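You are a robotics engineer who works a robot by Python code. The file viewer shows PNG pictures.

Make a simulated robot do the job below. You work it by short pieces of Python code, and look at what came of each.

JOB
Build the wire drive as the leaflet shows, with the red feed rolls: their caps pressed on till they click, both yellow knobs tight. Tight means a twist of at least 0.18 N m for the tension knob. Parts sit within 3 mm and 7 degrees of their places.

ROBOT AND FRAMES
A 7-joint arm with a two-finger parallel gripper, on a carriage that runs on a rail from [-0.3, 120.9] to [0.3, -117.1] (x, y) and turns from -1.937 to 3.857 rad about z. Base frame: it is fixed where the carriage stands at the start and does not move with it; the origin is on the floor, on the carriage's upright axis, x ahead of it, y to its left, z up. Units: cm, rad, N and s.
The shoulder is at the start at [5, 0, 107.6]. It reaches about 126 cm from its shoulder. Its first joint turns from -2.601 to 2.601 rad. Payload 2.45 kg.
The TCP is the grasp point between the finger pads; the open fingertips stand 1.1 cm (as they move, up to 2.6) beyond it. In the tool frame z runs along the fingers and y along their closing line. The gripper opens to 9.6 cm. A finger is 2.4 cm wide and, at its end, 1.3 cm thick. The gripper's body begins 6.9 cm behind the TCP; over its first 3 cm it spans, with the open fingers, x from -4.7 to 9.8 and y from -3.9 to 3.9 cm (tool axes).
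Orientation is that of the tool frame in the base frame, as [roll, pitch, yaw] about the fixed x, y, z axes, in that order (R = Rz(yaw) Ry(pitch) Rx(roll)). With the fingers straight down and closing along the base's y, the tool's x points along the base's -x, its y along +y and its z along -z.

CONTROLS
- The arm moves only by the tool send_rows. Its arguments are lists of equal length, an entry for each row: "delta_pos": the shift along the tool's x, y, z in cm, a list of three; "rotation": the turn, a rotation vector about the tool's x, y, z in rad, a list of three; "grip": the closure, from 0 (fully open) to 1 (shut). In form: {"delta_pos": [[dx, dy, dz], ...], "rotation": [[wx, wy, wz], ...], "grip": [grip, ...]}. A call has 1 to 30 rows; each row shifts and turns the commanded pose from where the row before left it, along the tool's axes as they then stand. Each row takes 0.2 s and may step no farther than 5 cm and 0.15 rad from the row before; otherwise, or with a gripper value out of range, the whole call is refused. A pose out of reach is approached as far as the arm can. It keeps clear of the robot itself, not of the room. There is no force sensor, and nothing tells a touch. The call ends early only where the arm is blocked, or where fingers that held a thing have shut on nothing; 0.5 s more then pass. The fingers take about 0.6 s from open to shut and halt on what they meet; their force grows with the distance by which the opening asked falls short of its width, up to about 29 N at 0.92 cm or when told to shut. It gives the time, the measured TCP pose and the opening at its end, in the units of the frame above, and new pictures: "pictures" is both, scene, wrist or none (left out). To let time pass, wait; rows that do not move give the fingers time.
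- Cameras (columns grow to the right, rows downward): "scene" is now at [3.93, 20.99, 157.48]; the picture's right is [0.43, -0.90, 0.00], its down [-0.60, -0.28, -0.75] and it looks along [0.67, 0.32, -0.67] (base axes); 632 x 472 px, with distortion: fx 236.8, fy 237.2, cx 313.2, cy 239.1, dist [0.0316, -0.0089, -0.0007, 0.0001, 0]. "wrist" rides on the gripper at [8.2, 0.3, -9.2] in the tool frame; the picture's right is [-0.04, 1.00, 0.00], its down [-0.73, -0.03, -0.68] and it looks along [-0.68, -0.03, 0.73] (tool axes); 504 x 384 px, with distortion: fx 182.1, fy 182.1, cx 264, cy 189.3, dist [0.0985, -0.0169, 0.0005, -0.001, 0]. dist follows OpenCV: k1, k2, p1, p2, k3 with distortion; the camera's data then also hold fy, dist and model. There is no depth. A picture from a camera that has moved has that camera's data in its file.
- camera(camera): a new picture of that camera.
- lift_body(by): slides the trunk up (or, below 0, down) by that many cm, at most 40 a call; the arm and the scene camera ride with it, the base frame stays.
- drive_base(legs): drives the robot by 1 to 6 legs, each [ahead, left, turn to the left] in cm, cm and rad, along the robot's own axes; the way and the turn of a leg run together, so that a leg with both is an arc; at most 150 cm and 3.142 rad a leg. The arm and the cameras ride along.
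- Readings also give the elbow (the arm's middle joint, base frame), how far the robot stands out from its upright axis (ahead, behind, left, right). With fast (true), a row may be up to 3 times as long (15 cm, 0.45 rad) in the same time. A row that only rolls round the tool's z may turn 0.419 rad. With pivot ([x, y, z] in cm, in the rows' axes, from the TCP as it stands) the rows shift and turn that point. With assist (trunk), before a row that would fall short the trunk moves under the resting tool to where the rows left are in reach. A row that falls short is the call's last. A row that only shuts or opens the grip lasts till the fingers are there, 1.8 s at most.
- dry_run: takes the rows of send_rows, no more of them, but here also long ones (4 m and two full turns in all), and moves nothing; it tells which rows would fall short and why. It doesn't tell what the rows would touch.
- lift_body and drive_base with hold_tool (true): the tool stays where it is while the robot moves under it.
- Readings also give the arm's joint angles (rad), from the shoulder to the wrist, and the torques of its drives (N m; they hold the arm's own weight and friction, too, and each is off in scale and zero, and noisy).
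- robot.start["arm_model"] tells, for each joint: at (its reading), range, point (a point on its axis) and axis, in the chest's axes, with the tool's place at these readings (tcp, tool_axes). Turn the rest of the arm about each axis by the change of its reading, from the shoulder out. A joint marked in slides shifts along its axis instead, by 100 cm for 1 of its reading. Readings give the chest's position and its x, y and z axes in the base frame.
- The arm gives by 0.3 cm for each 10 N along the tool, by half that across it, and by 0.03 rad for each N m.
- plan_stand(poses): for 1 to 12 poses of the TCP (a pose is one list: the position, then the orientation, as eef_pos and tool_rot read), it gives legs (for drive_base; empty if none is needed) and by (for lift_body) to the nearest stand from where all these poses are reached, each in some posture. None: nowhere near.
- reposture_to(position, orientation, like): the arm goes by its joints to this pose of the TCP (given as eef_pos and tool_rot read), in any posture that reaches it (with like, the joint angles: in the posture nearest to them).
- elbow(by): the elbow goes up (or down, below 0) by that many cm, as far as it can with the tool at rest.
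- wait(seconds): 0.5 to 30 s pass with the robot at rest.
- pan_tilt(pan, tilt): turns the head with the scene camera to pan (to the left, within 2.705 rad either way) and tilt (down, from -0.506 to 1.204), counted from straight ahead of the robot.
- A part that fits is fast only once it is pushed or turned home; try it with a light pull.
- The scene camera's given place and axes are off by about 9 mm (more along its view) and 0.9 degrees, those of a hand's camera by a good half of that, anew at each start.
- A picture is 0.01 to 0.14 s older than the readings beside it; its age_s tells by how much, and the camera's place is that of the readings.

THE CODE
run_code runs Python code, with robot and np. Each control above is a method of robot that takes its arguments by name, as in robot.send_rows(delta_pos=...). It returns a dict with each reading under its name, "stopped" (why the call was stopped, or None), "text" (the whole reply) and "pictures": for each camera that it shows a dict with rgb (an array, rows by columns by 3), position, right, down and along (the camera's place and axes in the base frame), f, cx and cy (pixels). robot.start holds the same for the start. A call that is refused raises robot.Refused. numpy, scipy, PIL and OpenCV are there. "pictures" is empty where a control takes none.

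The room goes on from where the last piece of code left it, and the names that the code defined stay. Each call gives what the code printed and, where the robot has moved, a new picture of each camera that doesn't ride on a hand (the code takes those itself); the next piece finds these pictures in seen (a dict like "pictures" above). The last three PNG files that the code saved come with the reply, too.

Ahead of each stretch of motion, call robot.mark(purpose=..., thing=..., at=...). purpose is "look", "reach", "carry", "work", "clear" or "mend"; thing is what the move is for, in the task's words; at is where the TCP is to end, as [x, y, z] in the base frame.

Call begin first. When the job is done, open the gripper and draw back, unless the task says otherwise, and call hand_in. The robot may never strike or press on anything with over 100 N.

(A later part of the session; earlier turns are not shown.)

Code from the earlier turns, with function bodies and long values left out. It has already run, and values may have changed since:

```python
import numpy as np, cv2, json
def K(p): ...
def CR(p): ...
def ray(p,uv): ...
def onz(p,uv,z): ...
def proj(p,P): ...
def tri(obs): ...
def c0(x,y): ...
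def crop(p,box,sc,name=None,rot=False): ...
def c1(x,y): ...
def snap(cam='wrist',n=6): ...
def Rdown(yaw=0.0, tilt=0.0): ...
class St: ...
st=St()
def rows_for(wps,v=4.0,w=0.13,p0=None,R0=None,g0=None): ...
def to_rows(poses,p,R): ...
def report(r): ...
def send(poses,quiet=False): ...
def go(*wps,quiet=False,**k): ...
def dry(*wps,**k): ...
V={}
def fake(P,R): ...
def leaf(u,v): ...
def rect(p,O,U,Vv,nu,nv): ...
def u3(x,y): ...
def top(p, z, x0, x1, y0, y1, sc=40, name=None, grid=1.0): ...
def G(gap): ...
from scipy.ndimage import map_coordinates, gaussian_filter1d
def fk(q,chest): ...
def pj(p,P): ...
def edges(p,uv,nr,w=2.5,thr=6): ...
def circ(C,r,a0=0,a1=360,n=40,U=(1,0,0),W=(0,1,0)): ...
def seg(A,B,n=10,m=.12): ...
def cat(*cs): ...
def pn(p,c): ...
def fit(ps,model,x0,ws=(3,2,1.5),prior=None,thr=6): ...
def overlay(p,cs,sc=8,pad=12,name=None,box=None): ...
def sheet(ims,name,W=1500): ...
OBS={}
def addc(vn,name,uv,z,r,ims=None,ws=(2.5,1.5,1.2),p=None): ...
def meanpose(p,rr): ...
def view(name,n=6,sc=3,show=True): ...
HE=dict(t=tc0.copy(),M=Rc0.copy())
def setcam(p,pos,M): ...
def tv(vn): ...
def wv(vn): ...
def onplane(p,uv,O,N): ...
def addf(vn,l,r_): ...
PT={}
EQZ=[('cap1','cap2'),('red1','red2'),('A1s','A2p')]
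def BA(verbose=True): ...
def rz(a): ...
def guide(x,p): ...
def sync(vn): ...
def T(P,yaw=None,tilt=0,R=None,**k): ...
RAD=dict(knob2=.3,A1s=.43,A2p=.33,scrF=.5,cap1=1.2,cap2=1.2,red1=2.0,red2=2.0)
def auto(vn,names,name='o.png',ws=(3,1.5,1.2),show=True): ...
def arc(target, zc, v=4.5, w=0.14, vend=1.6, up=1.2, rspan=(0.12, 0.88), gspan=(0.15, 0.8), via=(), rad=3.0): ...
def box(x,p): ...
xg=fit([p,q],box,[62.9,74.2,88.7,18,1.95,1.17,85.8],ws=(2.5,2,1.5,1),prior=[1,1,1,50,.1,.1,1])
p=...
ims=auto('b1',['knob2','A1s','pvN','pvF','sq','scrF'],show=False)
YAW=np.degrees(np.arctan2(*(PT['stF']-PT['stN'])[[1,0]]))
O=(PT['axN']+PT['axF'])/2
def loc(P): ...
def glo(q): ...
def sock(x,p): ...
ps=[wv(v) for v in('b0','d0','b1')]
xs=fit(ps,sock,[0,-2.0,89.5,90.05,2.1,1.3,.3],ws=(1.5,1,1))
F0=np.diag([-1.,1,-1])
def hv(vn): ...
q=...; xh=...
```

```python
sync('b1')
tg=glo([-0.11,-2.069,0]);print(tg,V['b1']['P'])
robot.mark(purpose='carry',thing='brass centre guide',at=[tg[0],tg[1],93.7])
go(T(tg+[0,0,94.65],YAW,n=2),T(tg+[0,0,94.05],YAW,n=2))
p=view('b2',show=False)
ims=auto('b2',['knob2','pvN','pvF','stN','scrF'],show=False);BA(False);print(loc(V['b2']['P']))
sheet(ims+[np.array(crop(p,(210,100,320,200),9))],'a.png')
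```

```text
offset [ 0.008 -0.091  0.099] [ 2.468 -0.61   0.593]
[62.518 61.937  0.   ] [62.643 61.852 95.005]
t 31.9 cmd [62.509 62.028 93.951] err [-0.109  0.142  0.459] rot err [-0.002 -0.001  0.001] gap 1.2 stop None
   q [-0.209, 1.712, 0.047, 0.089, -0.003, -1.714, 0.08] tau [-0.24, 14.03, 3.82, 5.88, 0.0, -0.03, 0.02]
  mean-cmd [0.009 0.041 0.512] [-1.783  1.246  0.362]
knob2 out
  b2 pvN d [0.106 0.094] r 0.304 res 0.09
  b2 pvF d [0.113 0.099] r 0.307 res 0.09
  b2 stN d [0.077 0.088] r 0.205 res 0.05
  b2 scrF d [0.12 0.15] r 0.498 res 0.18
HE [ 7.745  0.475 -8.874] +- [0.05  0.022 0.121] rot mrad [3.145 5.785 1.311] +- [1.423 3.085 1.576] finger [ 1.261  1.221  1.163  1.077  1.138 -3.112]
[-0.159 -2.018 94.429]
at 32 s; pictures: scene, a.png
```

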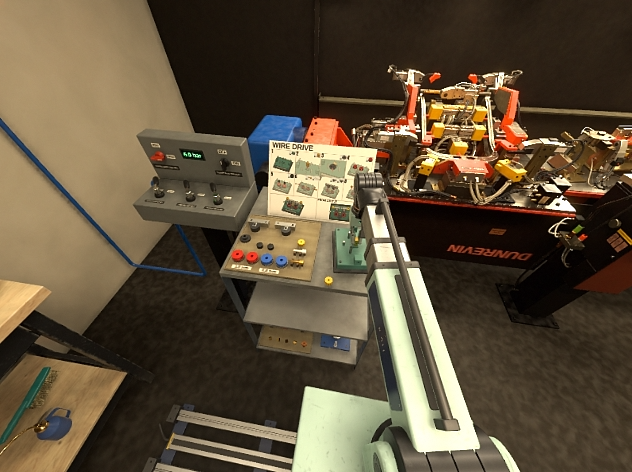

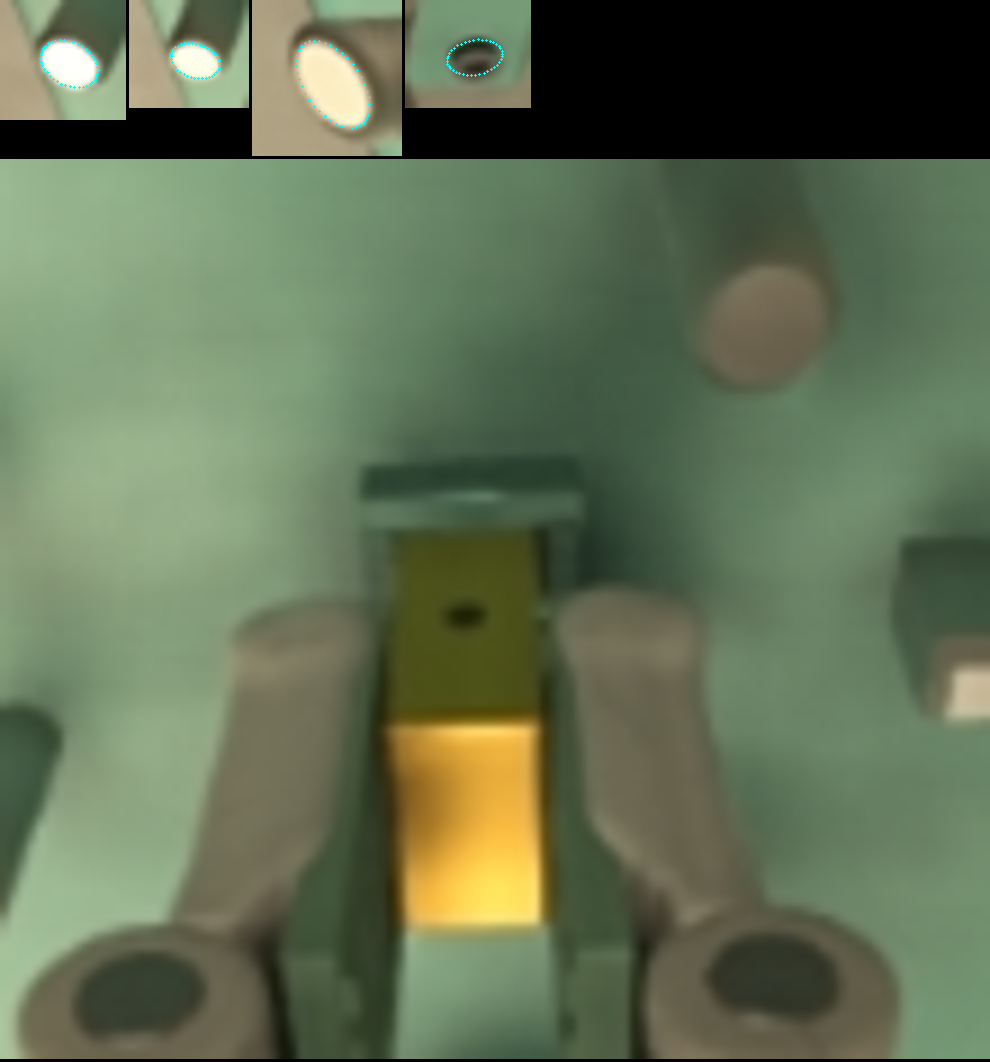

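```python
robot.mark(purpose='carry',thing='brass centre guide',at=[62.6,62.0,93.7])
A=st.p.copy();d=rz(YAW)@[.09,.06,0]
go(dict(p=A+[0,0,.55]),dict(p=A+d+[0,0,.55]),dict(p=A+d+[0,0,.55]),dict(p=A+d+[0,0,.05],n=2))
p=view('b3',show=False)
ims=auto('b3',['axN','sq','pvN','pvF','stN','scrF'],show=False);BA(False);print(loc(V['b3']['P']))
sheet(ims+[np.array(crop(p,(210,100,320,200),9))],'a.png')
```

```text
t 33.2 cmd [62.591 62.099 94.001] err [-0.001  0.031 -0.001] rot err [-0.002 -0.003  0.001] gap 1.2 stop None
   q [-0.209, 1.705, 0.047, 0.087, -0.003, -1.705, 0.08] tau [-0.46, 23.74, 4.38, 6.89, -0.07, -0.12, 0.01]
  mean-cmd [-0.009 -0.028 -0.026] [-1.316 -0.352  1.111]
  b3 axN d [0.01  0.077] r 0.381 res 0.10
  b3 sq d [0.01  0.077] r 0.279 res 0.23
  b3 pvN d [0.025 0.082] r 0.303 res 0.13
  b3 pvF d [0.026 0.081] r 0.302 res 0.14
  b3 stN d [0.02  0.075] r 0.204 res 0.06
  b3 scrF d [0.054 0.119] r 0.503 res 0.31
HE [ 7.744  0.476 -8.875] +- [0.049 0.021 0.121] rot mrad [3.222 5.982 1.361] +- [1.399 2.967 1.546] finger [ 1.26   1.222  1.163  1.078  1.138 -3.112]
[-0.047 -2.006 93.97 ]
at 33 s; pictures: scene, a.png
```

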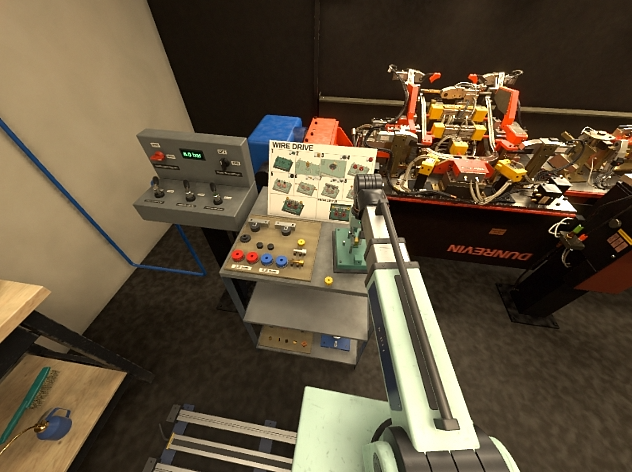

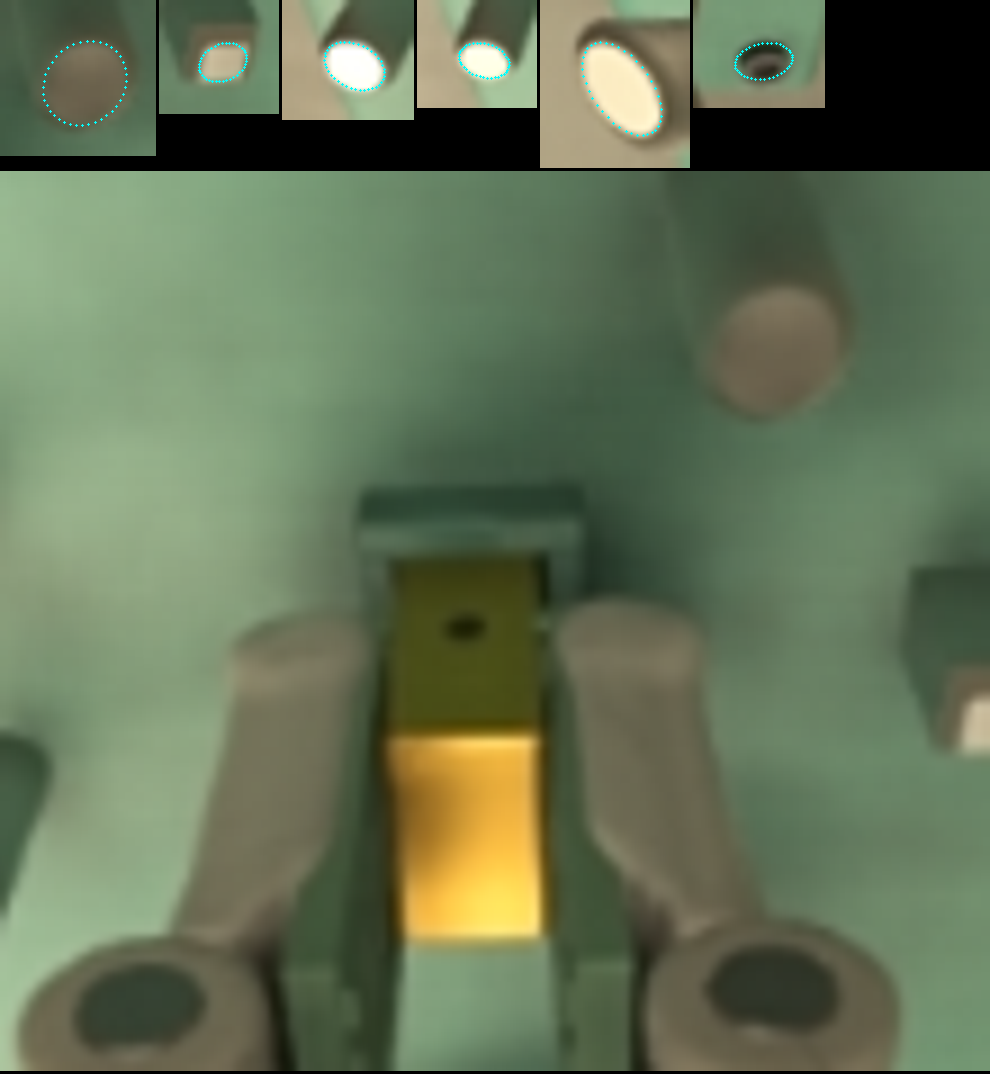

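```python
_BA=BA
def BA(verbose=False):
    global O,YAW
    _BA(verbose);YAW=np.degrees(np.arctan2(*(PT['stF']-PT['stN'])[[1,0]]));O=(PT['axN']+PT['axF'])/2;O[2]-=92.645;print('plate',O,YAW)
BA();print([loc(V[v]['P']) for v in('b1','b2','b3')])
robot.mark(purpose='work',thing='brass centre guide',at=[62.6,62.07,93.8])
go(dict(p=st.p+[0,0,-.7],n=2))
p=view('b4',show=False)
ims=auto('b4',['axN','sq','pvN','pvF','stN','scrF'],show=False);BA(False);print(loc(V['b4']['P']))
q=hv('b4');print(fit(q,box,[0.05,0,-1.1,0,1.96,1.15,-4.0],ws=(2,1.5,1),prior=[1,1,1,1,.02,.02,1]))
```

```text
HE [ 7.744  0.476 -8.875] +- [0.049 0.021 0.121] rot mrad [3.222 5.982 1.361] +- [1.399 2.967 1.546] finger [ 1.26   1.222  1.163  1.078  1.138 -3.112]
plate [62.36  64.037  0.032] 7.327306064291832
[array([ 0.024, -2.163, 94.983]), array([-0.154, -2.034, 94.402]), array([-0.049, -2.04 , 93.938])]
t 33.9 cmd [62.591 62.099 93.301] err [-0.031 -0.059  0.489] rot err [-0.001 -0.003 -0.   ] gap 1.2 stop None
   q [-0.209, 1.702, 0.045, 0.087, -0.005, -1.698, 0.082] tau [-1.66, 15.19, 3.3, 4.2, 0.29, -0.22, 0.14]
  mean-cmd [-0.04  -0.095  0.455] [-1.877 -3.633 -1.066]
  b4 axN d [-0.005  0.015] r 0.385 res 0.11
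  b4 sq d [0.019 0.032] r 0.287 res 0.24
  b4 pvN d [ 0.006 -0.002] r 0.303 res 0.10
  b4 pvF d [0.014 0.002] r 0.292 res 0.11
  b4 stN d [-0.02   0.012] r 0.203 res 0.04
  b4 scrF d [0.044 0.03 ] r 0.498 res 0.19
HE [ 7.741  0.477 -8.879] +- [0.049 0.021 0.121] rot mrad [3.289 6.366 1.386] +- [1.383 2.928 1.526] finger [ 1.259  1.222  1.163  1.078  1.138 -3.113]
plate [62.355 64.038  0.036] 7.318663359477668
[-0.054 -2.054 93.694]
[ 0.081 -0.03  -1.219 -0.323  1.963  1.107 -4.376]
at 34 s; pictures: scene
```

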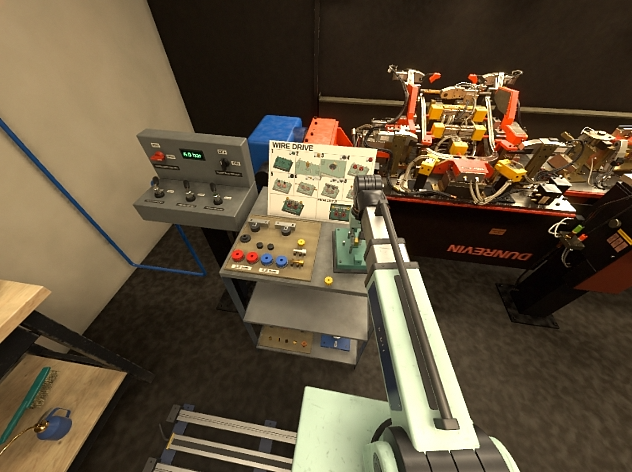

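```python
C,e=tri([(wv('p0'),u3(1062,448)),(wv('p1'),u3(1045,546))]);print(C,e)
ims=[top(wv(v),C[2],57.5,65,100.5,108,80) for v in('p0','p1')]
ims+=[top(wv(v),PT['sq'][2],60.5,63.5,64.7,67.7,120) for v in('b0','d0','b1')]
sheet(ims,'a.png',1300)
for v in ('p0','p1','g1'): print(v,wv(v)['position'])
crop(V['g1'],(0,0,504,384),3,'b.png');
```

```text
[ 61.349 104.386  88.218] [array([-0., -0.]), array([-0.,  0.])]
p0 [ 49.975  91.58  109.828]
p1 [ 56.47   89.812 103.337]
g1 [56.388 89.726 99.383]
at 34 s; pictures: a.png, b.png
```

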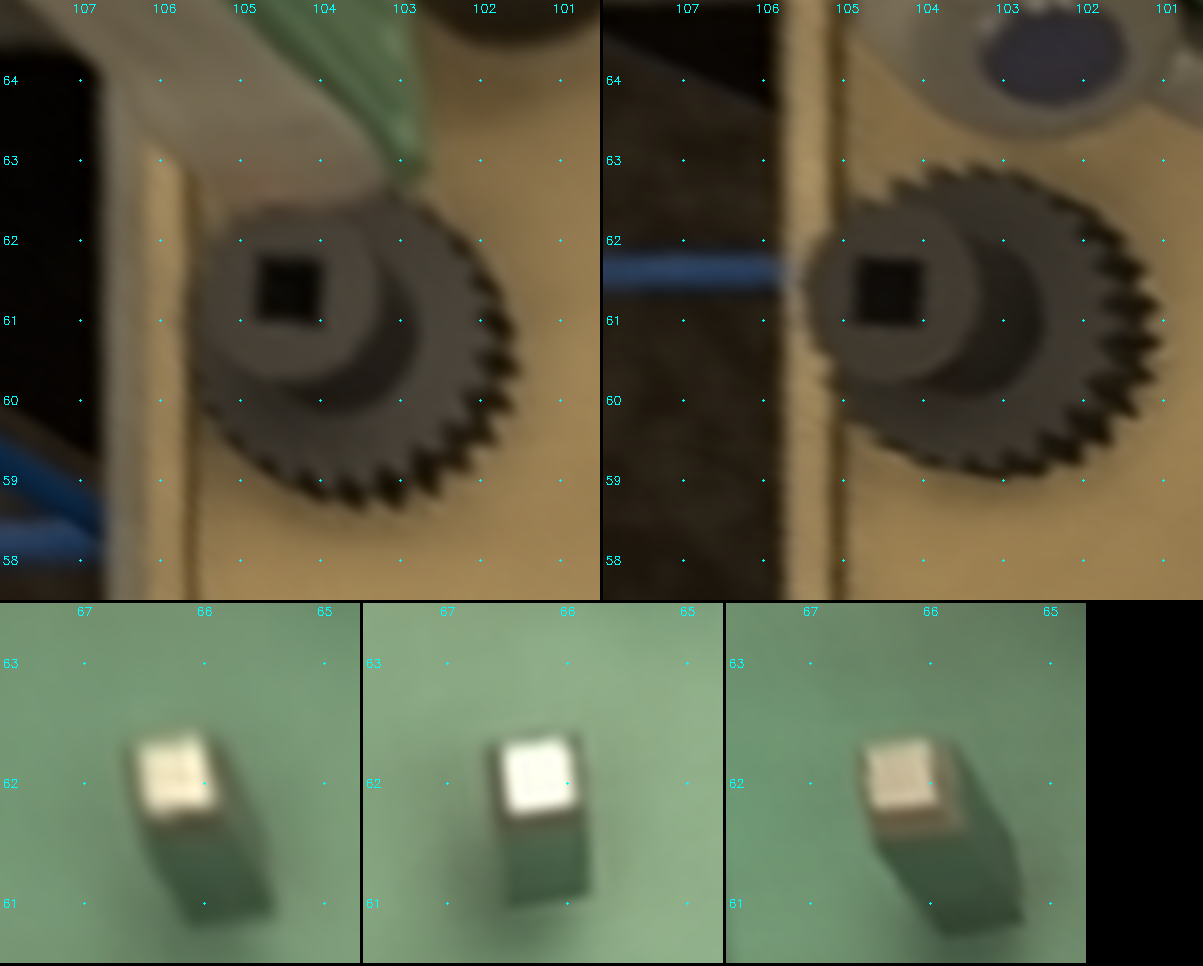

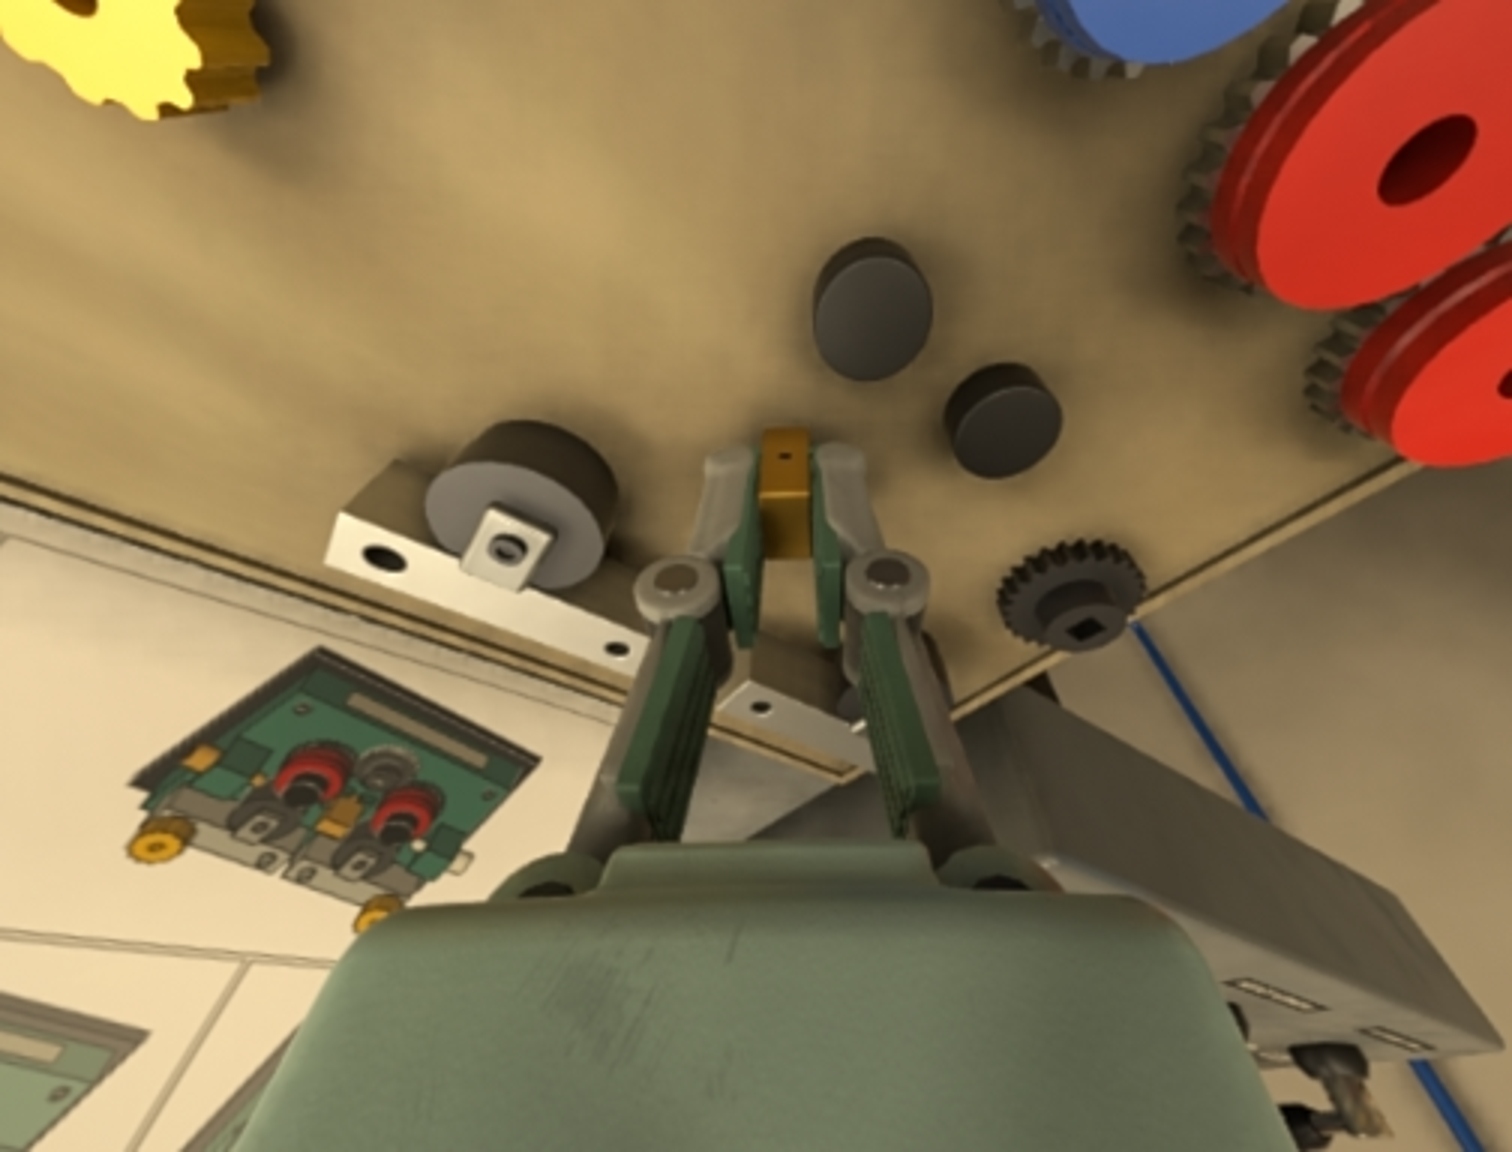

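```python
sync('b3')
robot.mark(purpose='clear',thing='brass centre guide',at=[62.6,62.07,97])
go(dict(p=st.p+[0,0,.4]),dict(g=G(3.0)),quiet=True)
robot.mark(purpose='reach',thing='drive gear',at=[61.35,104.39,90])
send(arc(T([61.35,104.39,93.3],0,g=G(3.6)),98.5,v=4.5))
p=view('q0')
```

```text
offset [-0.023 -0.088 -0.028] [-1.765  0.079  0.159]
t 37.7 cmd [ 61.373 104.478  93.328] err [0.107 0.142 0.042] rot err [-0.     0.001 -0.003] gap 3.58 stop None
   q [-0.768, 1.665, 0.147, 0.183, 0.003, -1.663, 0.771] tau [-0.24, 32.57, 2.7, 5.02, 0.01, -0.14, 0.01]
  mean-cmd [0.145 0.099 0.085] [ 0.639  2.052 -3.425]
at 38 s; pictures: scene, q0.png
```

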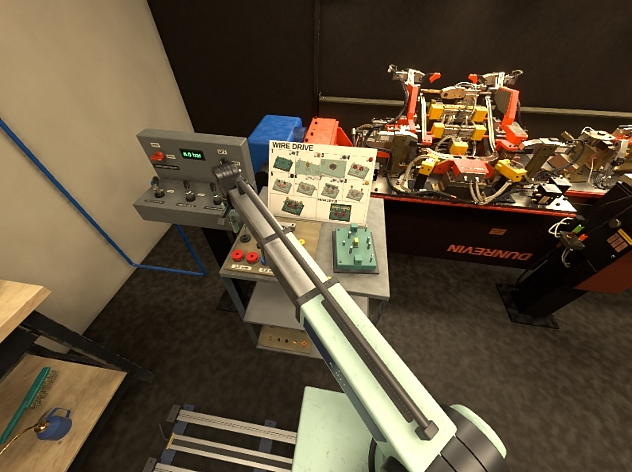

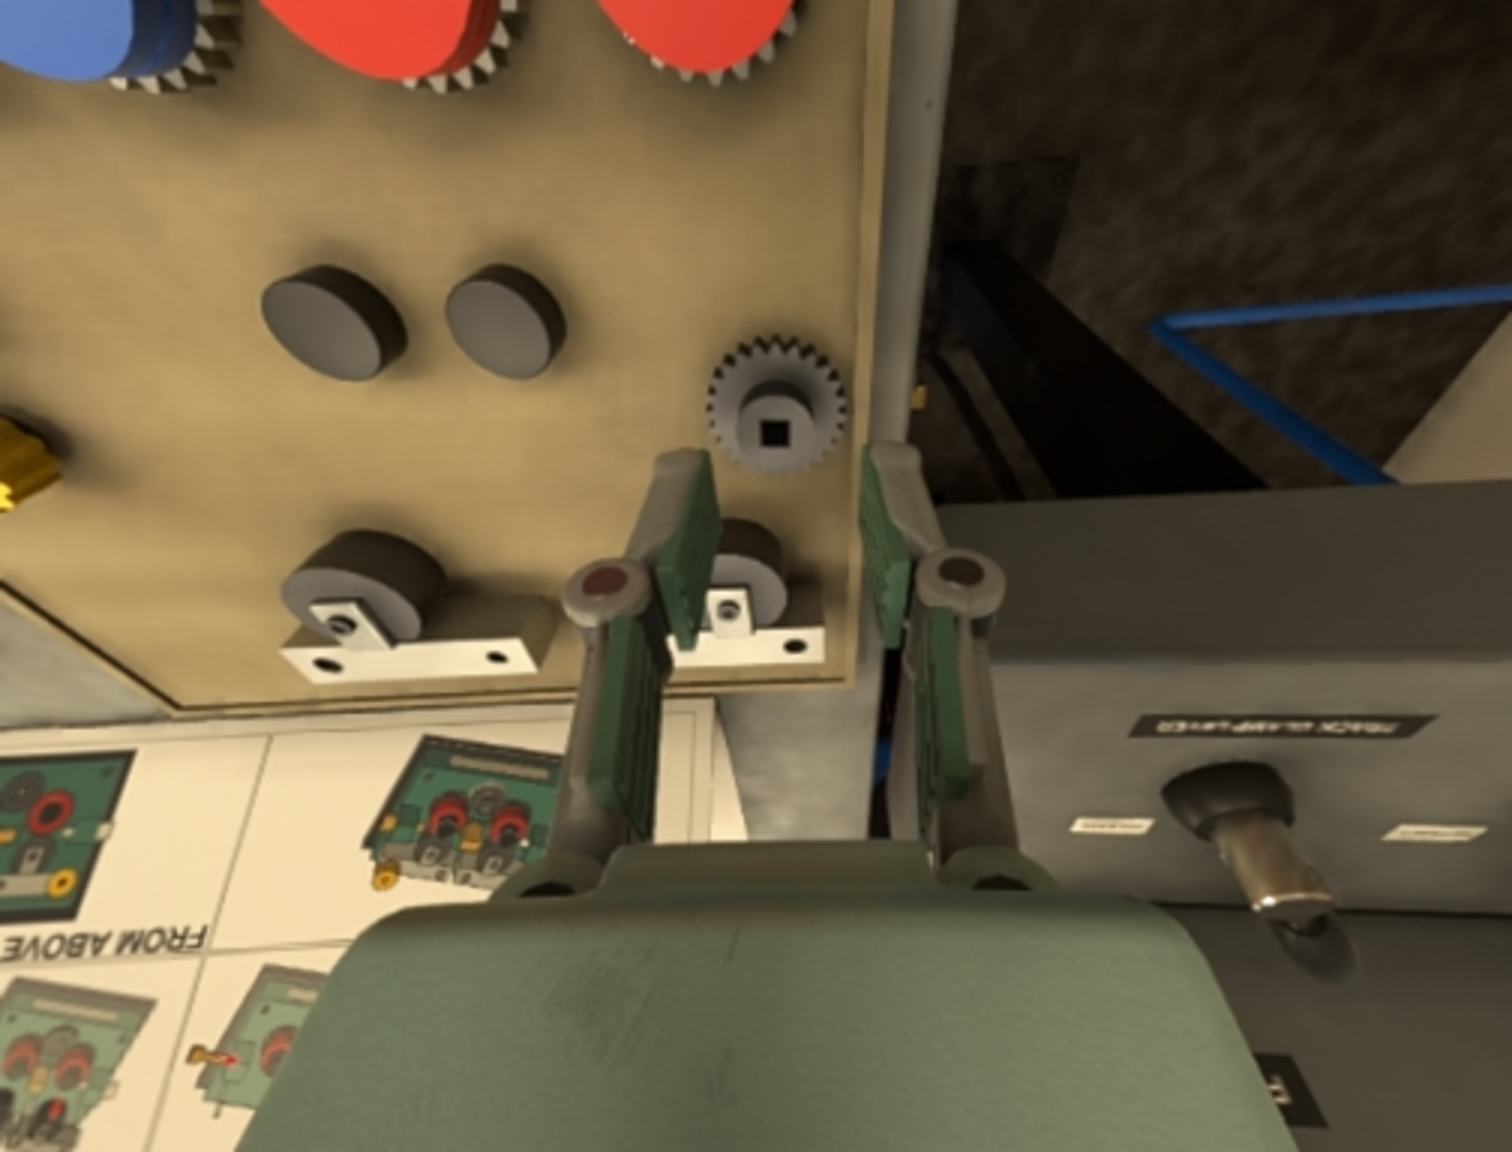

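```python
ims=auto('q0',['cap1','cap2','A1s','A1p'],show=False)
RAD['A2s']=.43
addc('q0','A2s',u3(795,646),88.85,.43,ims,p=wv('q0'));addc('p1','A2s',u3(883,680),88.85,.43,ims,p=wv('p1'),ws=(1.2,1))
def square(C,a,w_,n=6):
    R=rz(a);c=[np.array(C)+R@[i*w_/2,j*w_/2,0] for i,j in((-1,-1),(1,-1),(1,1),(-1,1))];return cat(*[seg(c[i],c[(i+1)%4],n,.22) for i in range(4)])
for v,uv in(('p0',(1062,448)),('p1',(1045,546)),('g1',(1084,629)),('q0',(774,432))):
    p=wv(v);C=onz(p,u3(*uv),88.22);m=lambda x,p:square([x[0],x[1],88.22],x[2],x[3]);x=fit(p,m,[C[0],C[1],0,.85],ws=(1.5,1));print(v,x);OBS[v,'gear']=pj(p,[x[0],x[1],88.22])[0]
EQZ[2]=('A1s','A2p','A1p','A2s')
BA();print(PT['gear'],PT['A2s'],V['q0']['P'])
def polar(p,C,rs,angs):
    a=np.radians(angs);P=np.array(C)+np.stack([np.outer(rs,np.cos(a)),np.outer(rs,np.sin(a)),np.zeros((len(rs),len(a)))],-1);uv=pj(p,P.reshape(-1,3))
    return np.stack([map_coordinates(p['rgb'][...,c].astype(float),[uv[:,1],uv[:,0]],order=3) for c in range(3)],-1).reshape(len(rs),len(a),3)
g=PT['gear']
def hub(x,p):
    a=np.degrees(np.arctan2(*(p['position']-g)[[1,0]]))
    return cat(circ(g,x[0],a-60,a+60,14),circ([g[0],g[1],x[1]],x[0],a-60,a+60,14))
ps=[wv(v) for v in('p1','g1','q0')];x=fit(ps,hub,[1.1,87.2],ws=(2,1.5,1));print(x)
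sheet(ims+[overlay(p,[hub(x,p)],8,16) for p in ps]+[top(wv(v),x[1],58.5,64.3,101.5,107.3,100) for v in('g1','q0')],'a.png')
```

```text
q0 cap1 d [ 0.053 -0.134] r 1.166 res 0.11
  q0 cap2 d [ 0.082 -0.124] r 1.176 res 0.14
  q0 A1s d [ 0.134 -0.208] r 0.422 res 0.08
  q0 A1p d [ 0.116 -0.163] r 0.328 res 0.07
q0 A2s [ 70.1   104.419   0.417] res 0.08 n 40
p1 A2s [ 69.999 104.592   0.397] res 0.04 n 40
p0 [ 61.38  104.387  -4.396   0.808]
p1 [ 61.35  104.434  -2.253   0.837]
g1 [ 61.368 104.46   -2.085   0.84 ]
q0 [ 61.451 104.206  -3.124   0.812]
HE [ 7.748  0.475 -8.894] +- [0.048 0.019 0.119] rot mrad [2.94  6.948 1.49 ] +- [1.244 2.73  1.374] finger [ 1.269  1.222  1.165  1.08   1.14  -3.119]
plate [62.332 64.04   0.064] 7.327066804115252
[ 61.305 104.258  88.374] [ 69.921 104.469  88.929] [ 61.483 104.611  93.379]
[ 1.108 87.394]
at 38 s; pictures: a.png
```

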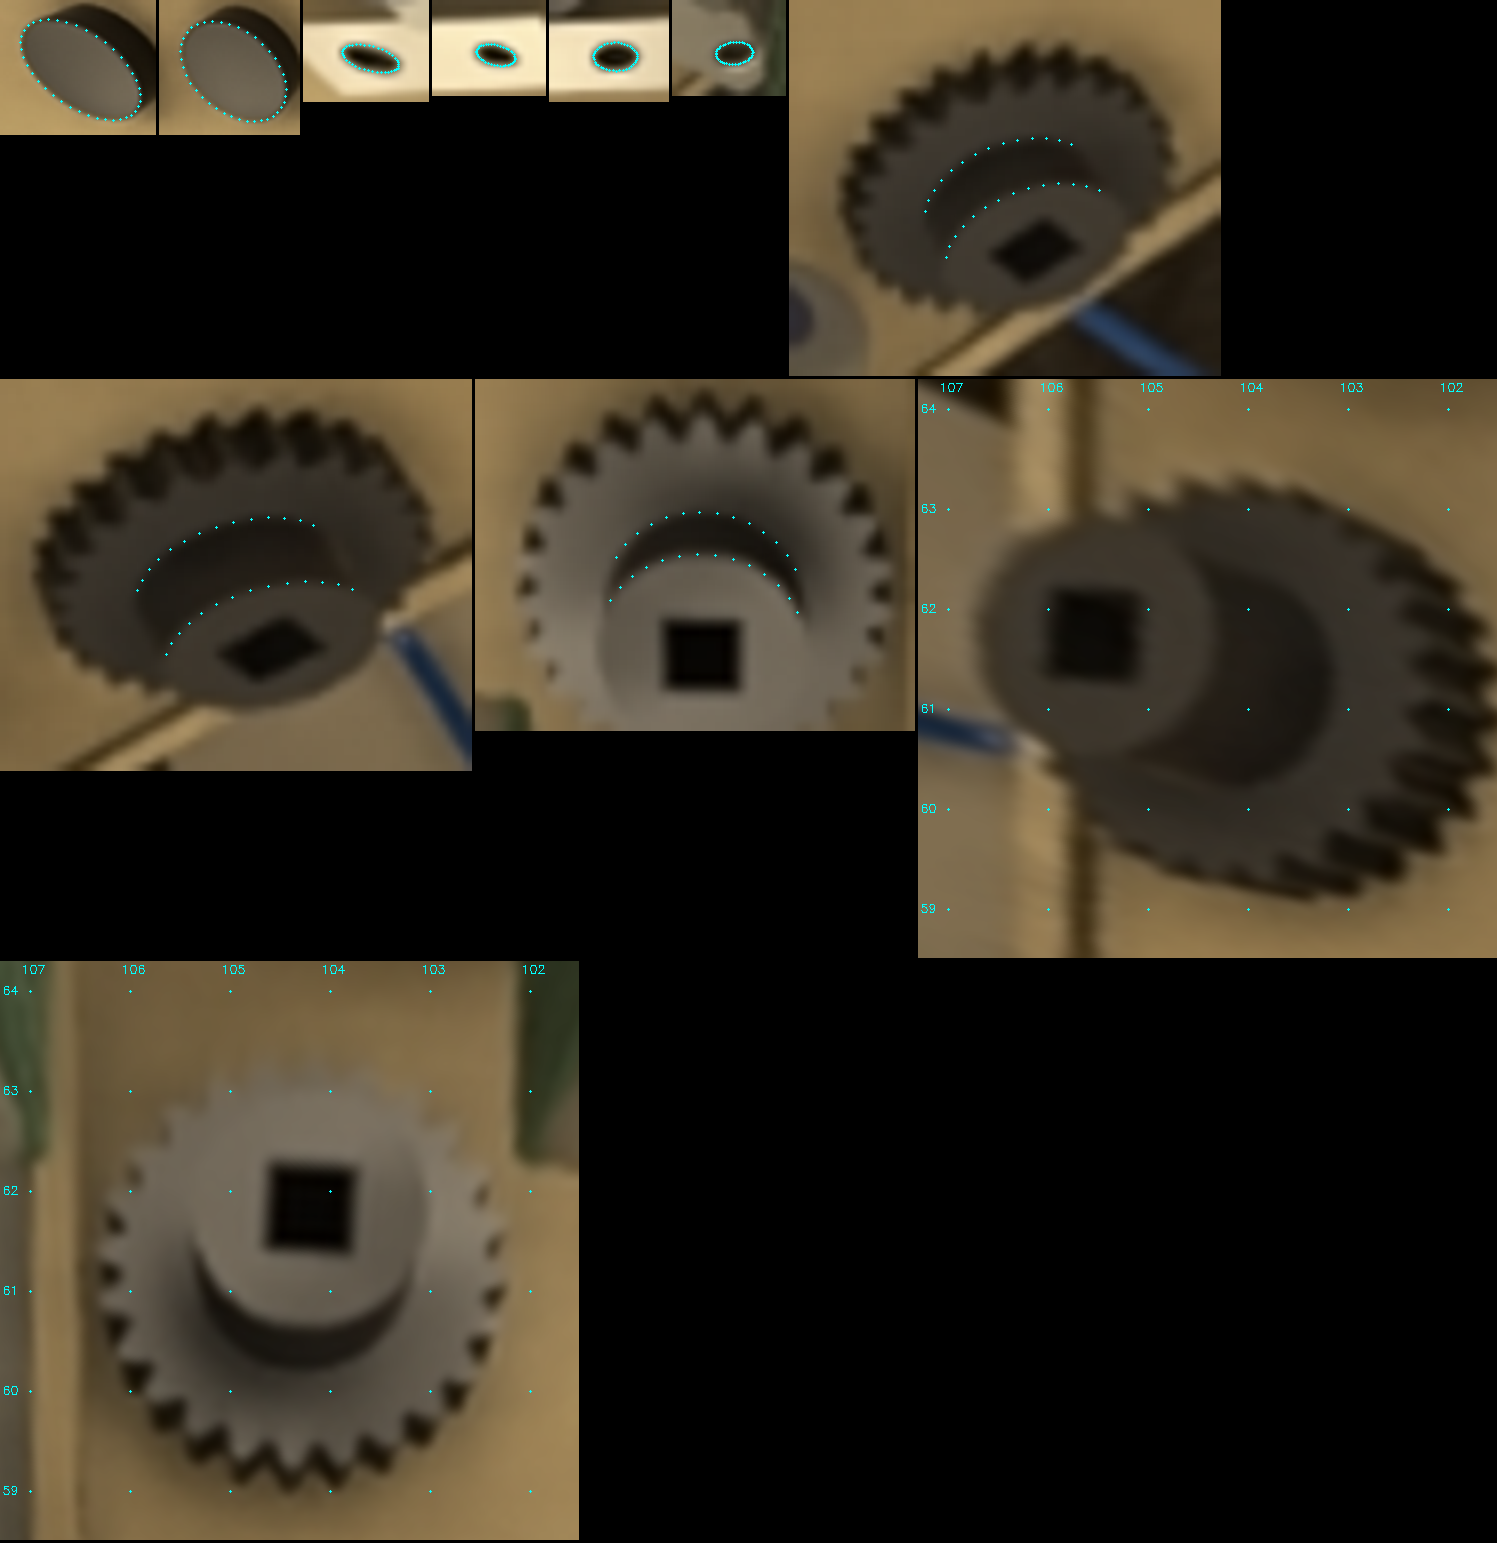

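```python
sync('q0');g=PT['gear'].copy()
robot.mark(purpose='reach',thing='drive gear',at=[g[0],g[1],90.15])
go(T([g[0],g[1],90.15],-2.8,v=1.2))
go(dict(g=1.0))
p=view('q1',show=False)
ims=auto('q1',['cap1','cap2','A1s','A1p','A2s'],show=False);BA();print(V['q1']['P'])
def gearh(x,p): return cat(square(x[:3],x[3],x[4]),circ(x[:3],1.108,130,230,14),circ([x[0],x[1],x[2]-.98],1.108,135,225,14))
q=hv('q1');zh=PT['gear'][2]-V['q1']['P'][2];xh=fit(q,gearh,[0,0,zh,0,.83],ws=(2,1.5,1),prior=[1,1,.001,10,.1]);print(xh,fit.res)
sheet(ims+[overlay(q,[gearh(xh,q)],8,40)],'a.png')
```

```text
offset [0.111 0.133 0.051] [ 1.496  2.427 -3.081]
t 38.7 cmd [ 61.194 104.125  90.099] err [0.136 0.115 0.131] rot err [ 0.006 -0.001  0.001] gap 3.58 stop None
   q [-0.766, 1.625, 0.143, 0.178, 0.0, -1.618, 0.812] tau [-0.51, 31.46, 1.64, 3.58, -0.25, -0.11, 0.11]
t 39.2 cmd [ 61.194 104.125  90.099] err [ 0.126 -0.035  0.231] rot err [ 0.007 -0.006  0.002] gap 2.2 stop None
   q [-0.768, 1.627, 0.143, 0.178, -0.002, -1.62, 0.812] tau [-0.07, 29.78, 1.69, 3.32, -0.14, -0.02, 0.07]
  mean-cmd [ 0.073 -0.075  0.282] [ 5.431 -3.356  1.266]
  q1 cap1 d [ 0.018 -0.182] r 1.164 res 0.10
  q1 cap2 d [ 0.029 -0.175] r 1.165 res 0.14
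  q1 A1s d [ 0.11  -0.233] r 0.416 res 0.21
  q1 A1p d [ 0.114 -0.193] r 0.331 res 0.15
  q1 A2s d [ 0.086 -0.131] r 0.424 res 0.04
HE [ 7.75   0.473 -8.902] +- [0.048 0.018 0.119] rot mrad [2.715 7.38  1.397] +- [1.168 2.652 1.306] finger [ 1.271  1.223  1.166  1.08   1.141 -3.121]
plate [62.32  64.042  0.078] 7.344181542120136
[ 61.272 104.128  90.336]
[-0.014 -0.001 -1.929 -2.076  0.809] 0.05359576584436396
at 39 s; pictures: scene, a.png
```

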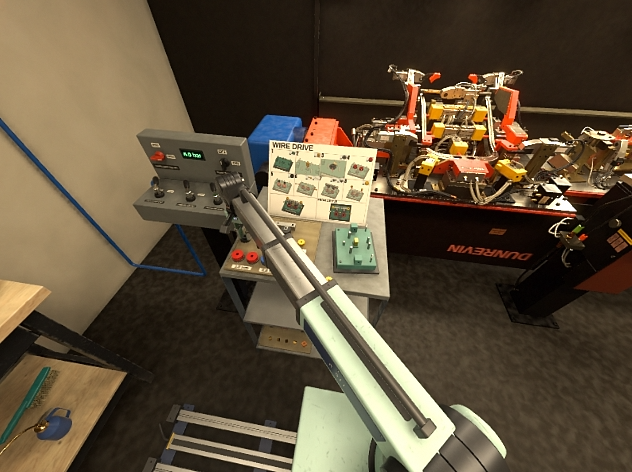

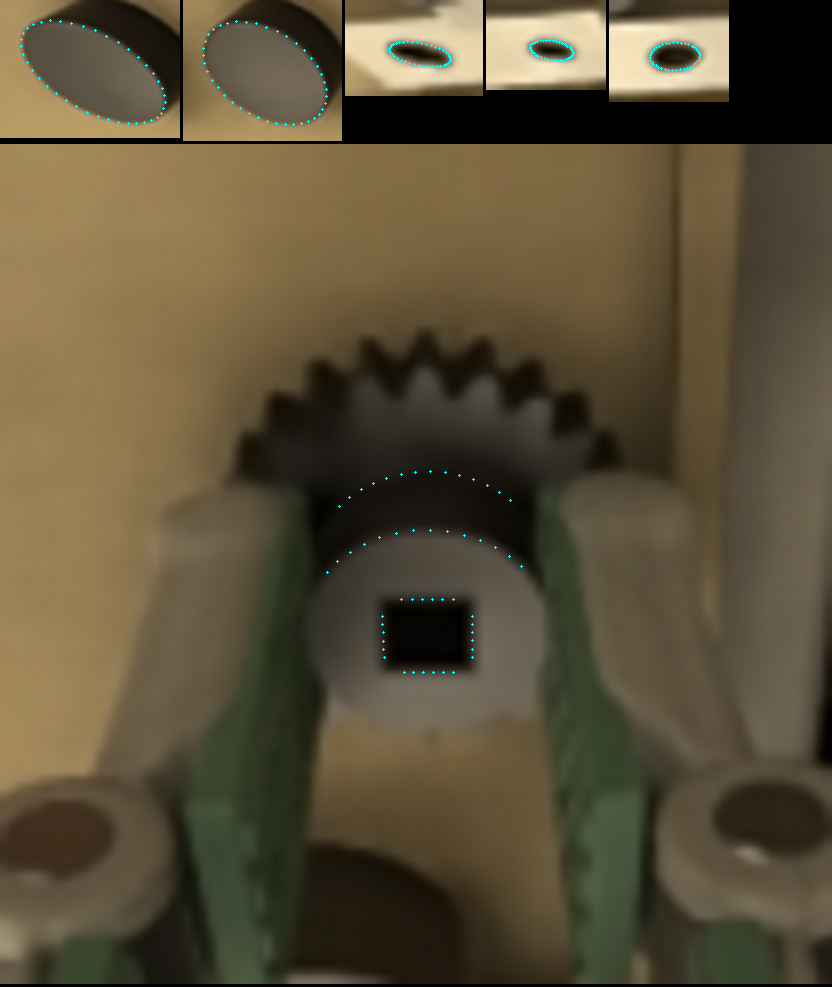

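```python
def teeth(p,C,rs,a0,a1,Ns=range(20,36)):
    an=np.arange(a0,a1,.5);v=polar(p,C,np.array(rs),an).mean((0,2));v=v-gaussian_filter1d(v,14);v*=np.hanning(len(v))**.5
    best=max(Ns,key=lambda N:abs((v*np.exp(1j*N*np.radians(an))).sum()))
    z=(v*np.exp(1j*best*np.radians(an-180))).sum();return best,round(np.degrees(np.angle(z))/best,2),round(abs(z)/len(v),1)
g=PT['gear'];print('q0',teeth(wv('q0'),g-[0,0,.98],[1.9,1.95,2.0],100,260),'q1 hand',teeth(hv('q1'),xh[:3]-[0,0,.98],[1.9,1.95,2.0],135,225))
tg=PT['sq'].copy();print(tg)
robot.mark(purpose='carry',thing='drive gear',at=[tg[0],tg[1],93.4])
sync('b3')
send(arc(T([tg[0],tg[1],96.0],YAW),98.5,v=3,vend=1.0,rad=2.5))
p=view('q2')
```

```text
q0 (24, np.float64(-3.62), np.float64(10.0)) q1 hand (24, np.float64(-1.74), np.float64(6.9))
[62.027 66.245 91.51 ]
offset [-0.025 -0.08  -0.02 ] [-1.687  0.016  0.182]
t 43.4 cmd [62.052 66.325 96.02 ] err [ 0.048 -0.065  0.13 ] rot err [-0.001 -0.002  0.002] gap 2.2 stop None
   q [-0.281, 1.738, 0.056, 0.087, 0.0, -1.738, 0.152] tau [0.11, 24.64, 5.61, 8.34, -0.07, -0.15, 0.05]
  mean-cmd [ 0.019 -0.06   0.062] [-1.737 -0.278  0.757]
at 43 s; pictures: scene, q2.png
```

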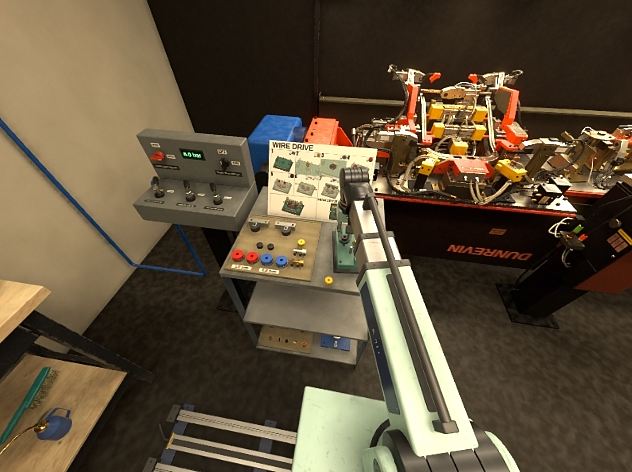

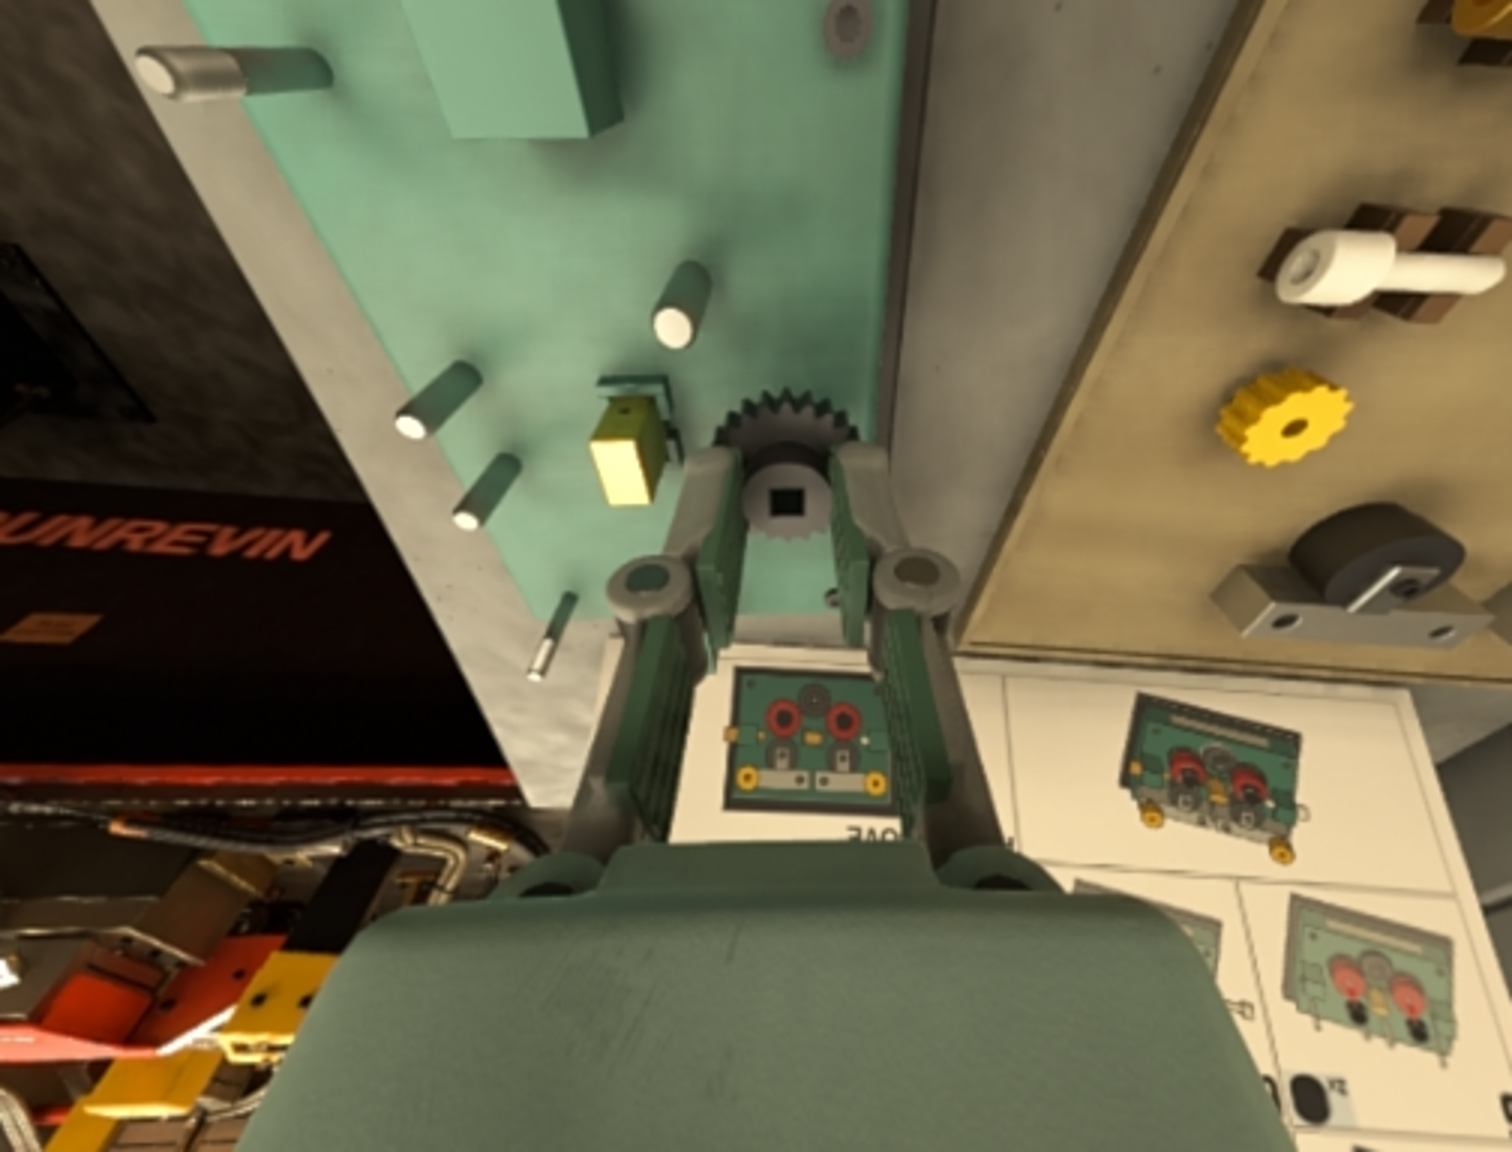

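```python
ims=auto('q2',['axN','pvN','pvF','stN','stF','knob2','A1s'],show=False);BA();print(loc(V['q2']['P']),loc(PT['sq']))
q=hv('q2');xh=fit(q,gearh,xh,ws=(2,1.5,1),prior=[1,1,.001,10,.1]);print(xh,teeth(q,xh[:3]-[0,0,.98],[1.9,1.95,2.0],135,225,[24]))
sync('q2');tg=PT['sq']-rz(YAW)@[xh[0],xh[1],0];tg[2]=0;print(tg,V['q2']['P'])
assert np.linalg.norm(tg[:2]-V['q2']['P'][:2])<.3
robot.mark(purpose='carry',thing='drive gear',at=[tg[0],tg[1],93.35])
go(T(tg+[0,0,95.5],YAW+1.5,n=2),T(tg+[0,0,94.7],YAW+1.5,n=3))
p=view('q3',show=False)
ims=auto('q3',['axN','pvN','pvF','stN','knob2','A1s'],show=False);BA();print(loc(V['q3']['P']))
q=hv('q3');print(fit(q,gearh,xh,ws=(2,1.5,1),prior=[1,1,.001,10,.1]))
sheet(ims+[overlay(q,[gearh(xh,q)],8,40)],'a.png')
```

```text
q2 axN d [ 0.081 -0.045] r 0.392 res 0.06
  q2 pvN d [ 0.079 -0.056] r 0.291 res 0.08
  q2 pvF d [ 0.072 -0.051] r 0.288 res 0.11
  q2 stN d [ 0.07  -0.051] r 0.202 res 0.09
  q2 stF d [-0.054  0.114] r 0.001 res 0.03
  q2 knob2 d [ 0.079 -0.005] r 0.314 res 0.05
  q2 A1s d [0.082 0.004] r 0.407 res 0.07
HE [ 7.772  0.473 -8.883] +- [0.049 0.018 0.119] rot mrad [2.984 5.051 1.181] +- [1.15  2.606 1.28 ] finger [ 1.282  1.222  1.168  1.08   1.146 -3.116]
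plate [62.334 64.036  0.078] 7.41266299678774
[-0.036  2.29  95.986] [-0.005  2.223 91.429]
[-0.006 -0.007 -1.929 -1.761  0.814] (24, np.float64(-1.74), np.float64(6.1))
offset [-0.049 -0.023  0.043] [-2.427 -2.415  0.699]
[62.048 66.248  0.   ] [62.003 66.302 96.063]
t 44.8 cmd [62.096 66.271 94.657] err [-0.076 -0.051  0.143] rot err [-0.002  0.004 -0.   ] gap 2.2 stop None
   q [-0.279, 1.716, 0.056, 0.086, 0.002, -1.719, 0.124] tau [-0.41, 24.47, 6.85, 12.05, -0.32, 0.81, 0.11]
  mean-cmd [-0.01   0.015  0.071] [-2.278  2.744 -0.564]
  q3 axN d [0.088 0.005] r 0.397 res 0.06
  q3 pvN d [ 0.09  -0.016] r 0.292 res 0.12
  q3 pvF d [ 0.102 -0.022] r 0.296 res 0.08
  q3 stN d [ 0.074 -0.049] r 0.208 res 0.11
  q3 knob2 d [0.086 0.086] r 0.308 res 0.07
  q3 A1s d [0.114 0.081] r 0.404 res 0.08
HE [ 7.773  0.473 -8.882] +- [0.049 0.018 0.119] rot mrad [3.064 4.932 1.097] +- [1.139 2.59  1.268] finger [ 1.283  1.222  1.168  1.081  1.146 -3.115]
plate [62.339 64.038  0.083] 7.41650774941035
[-0.021  2.258 94.597]
[-0.004 -0.005 -1.929 -1.599  0.807]
at 45 s; pictures: scene, a.png
```

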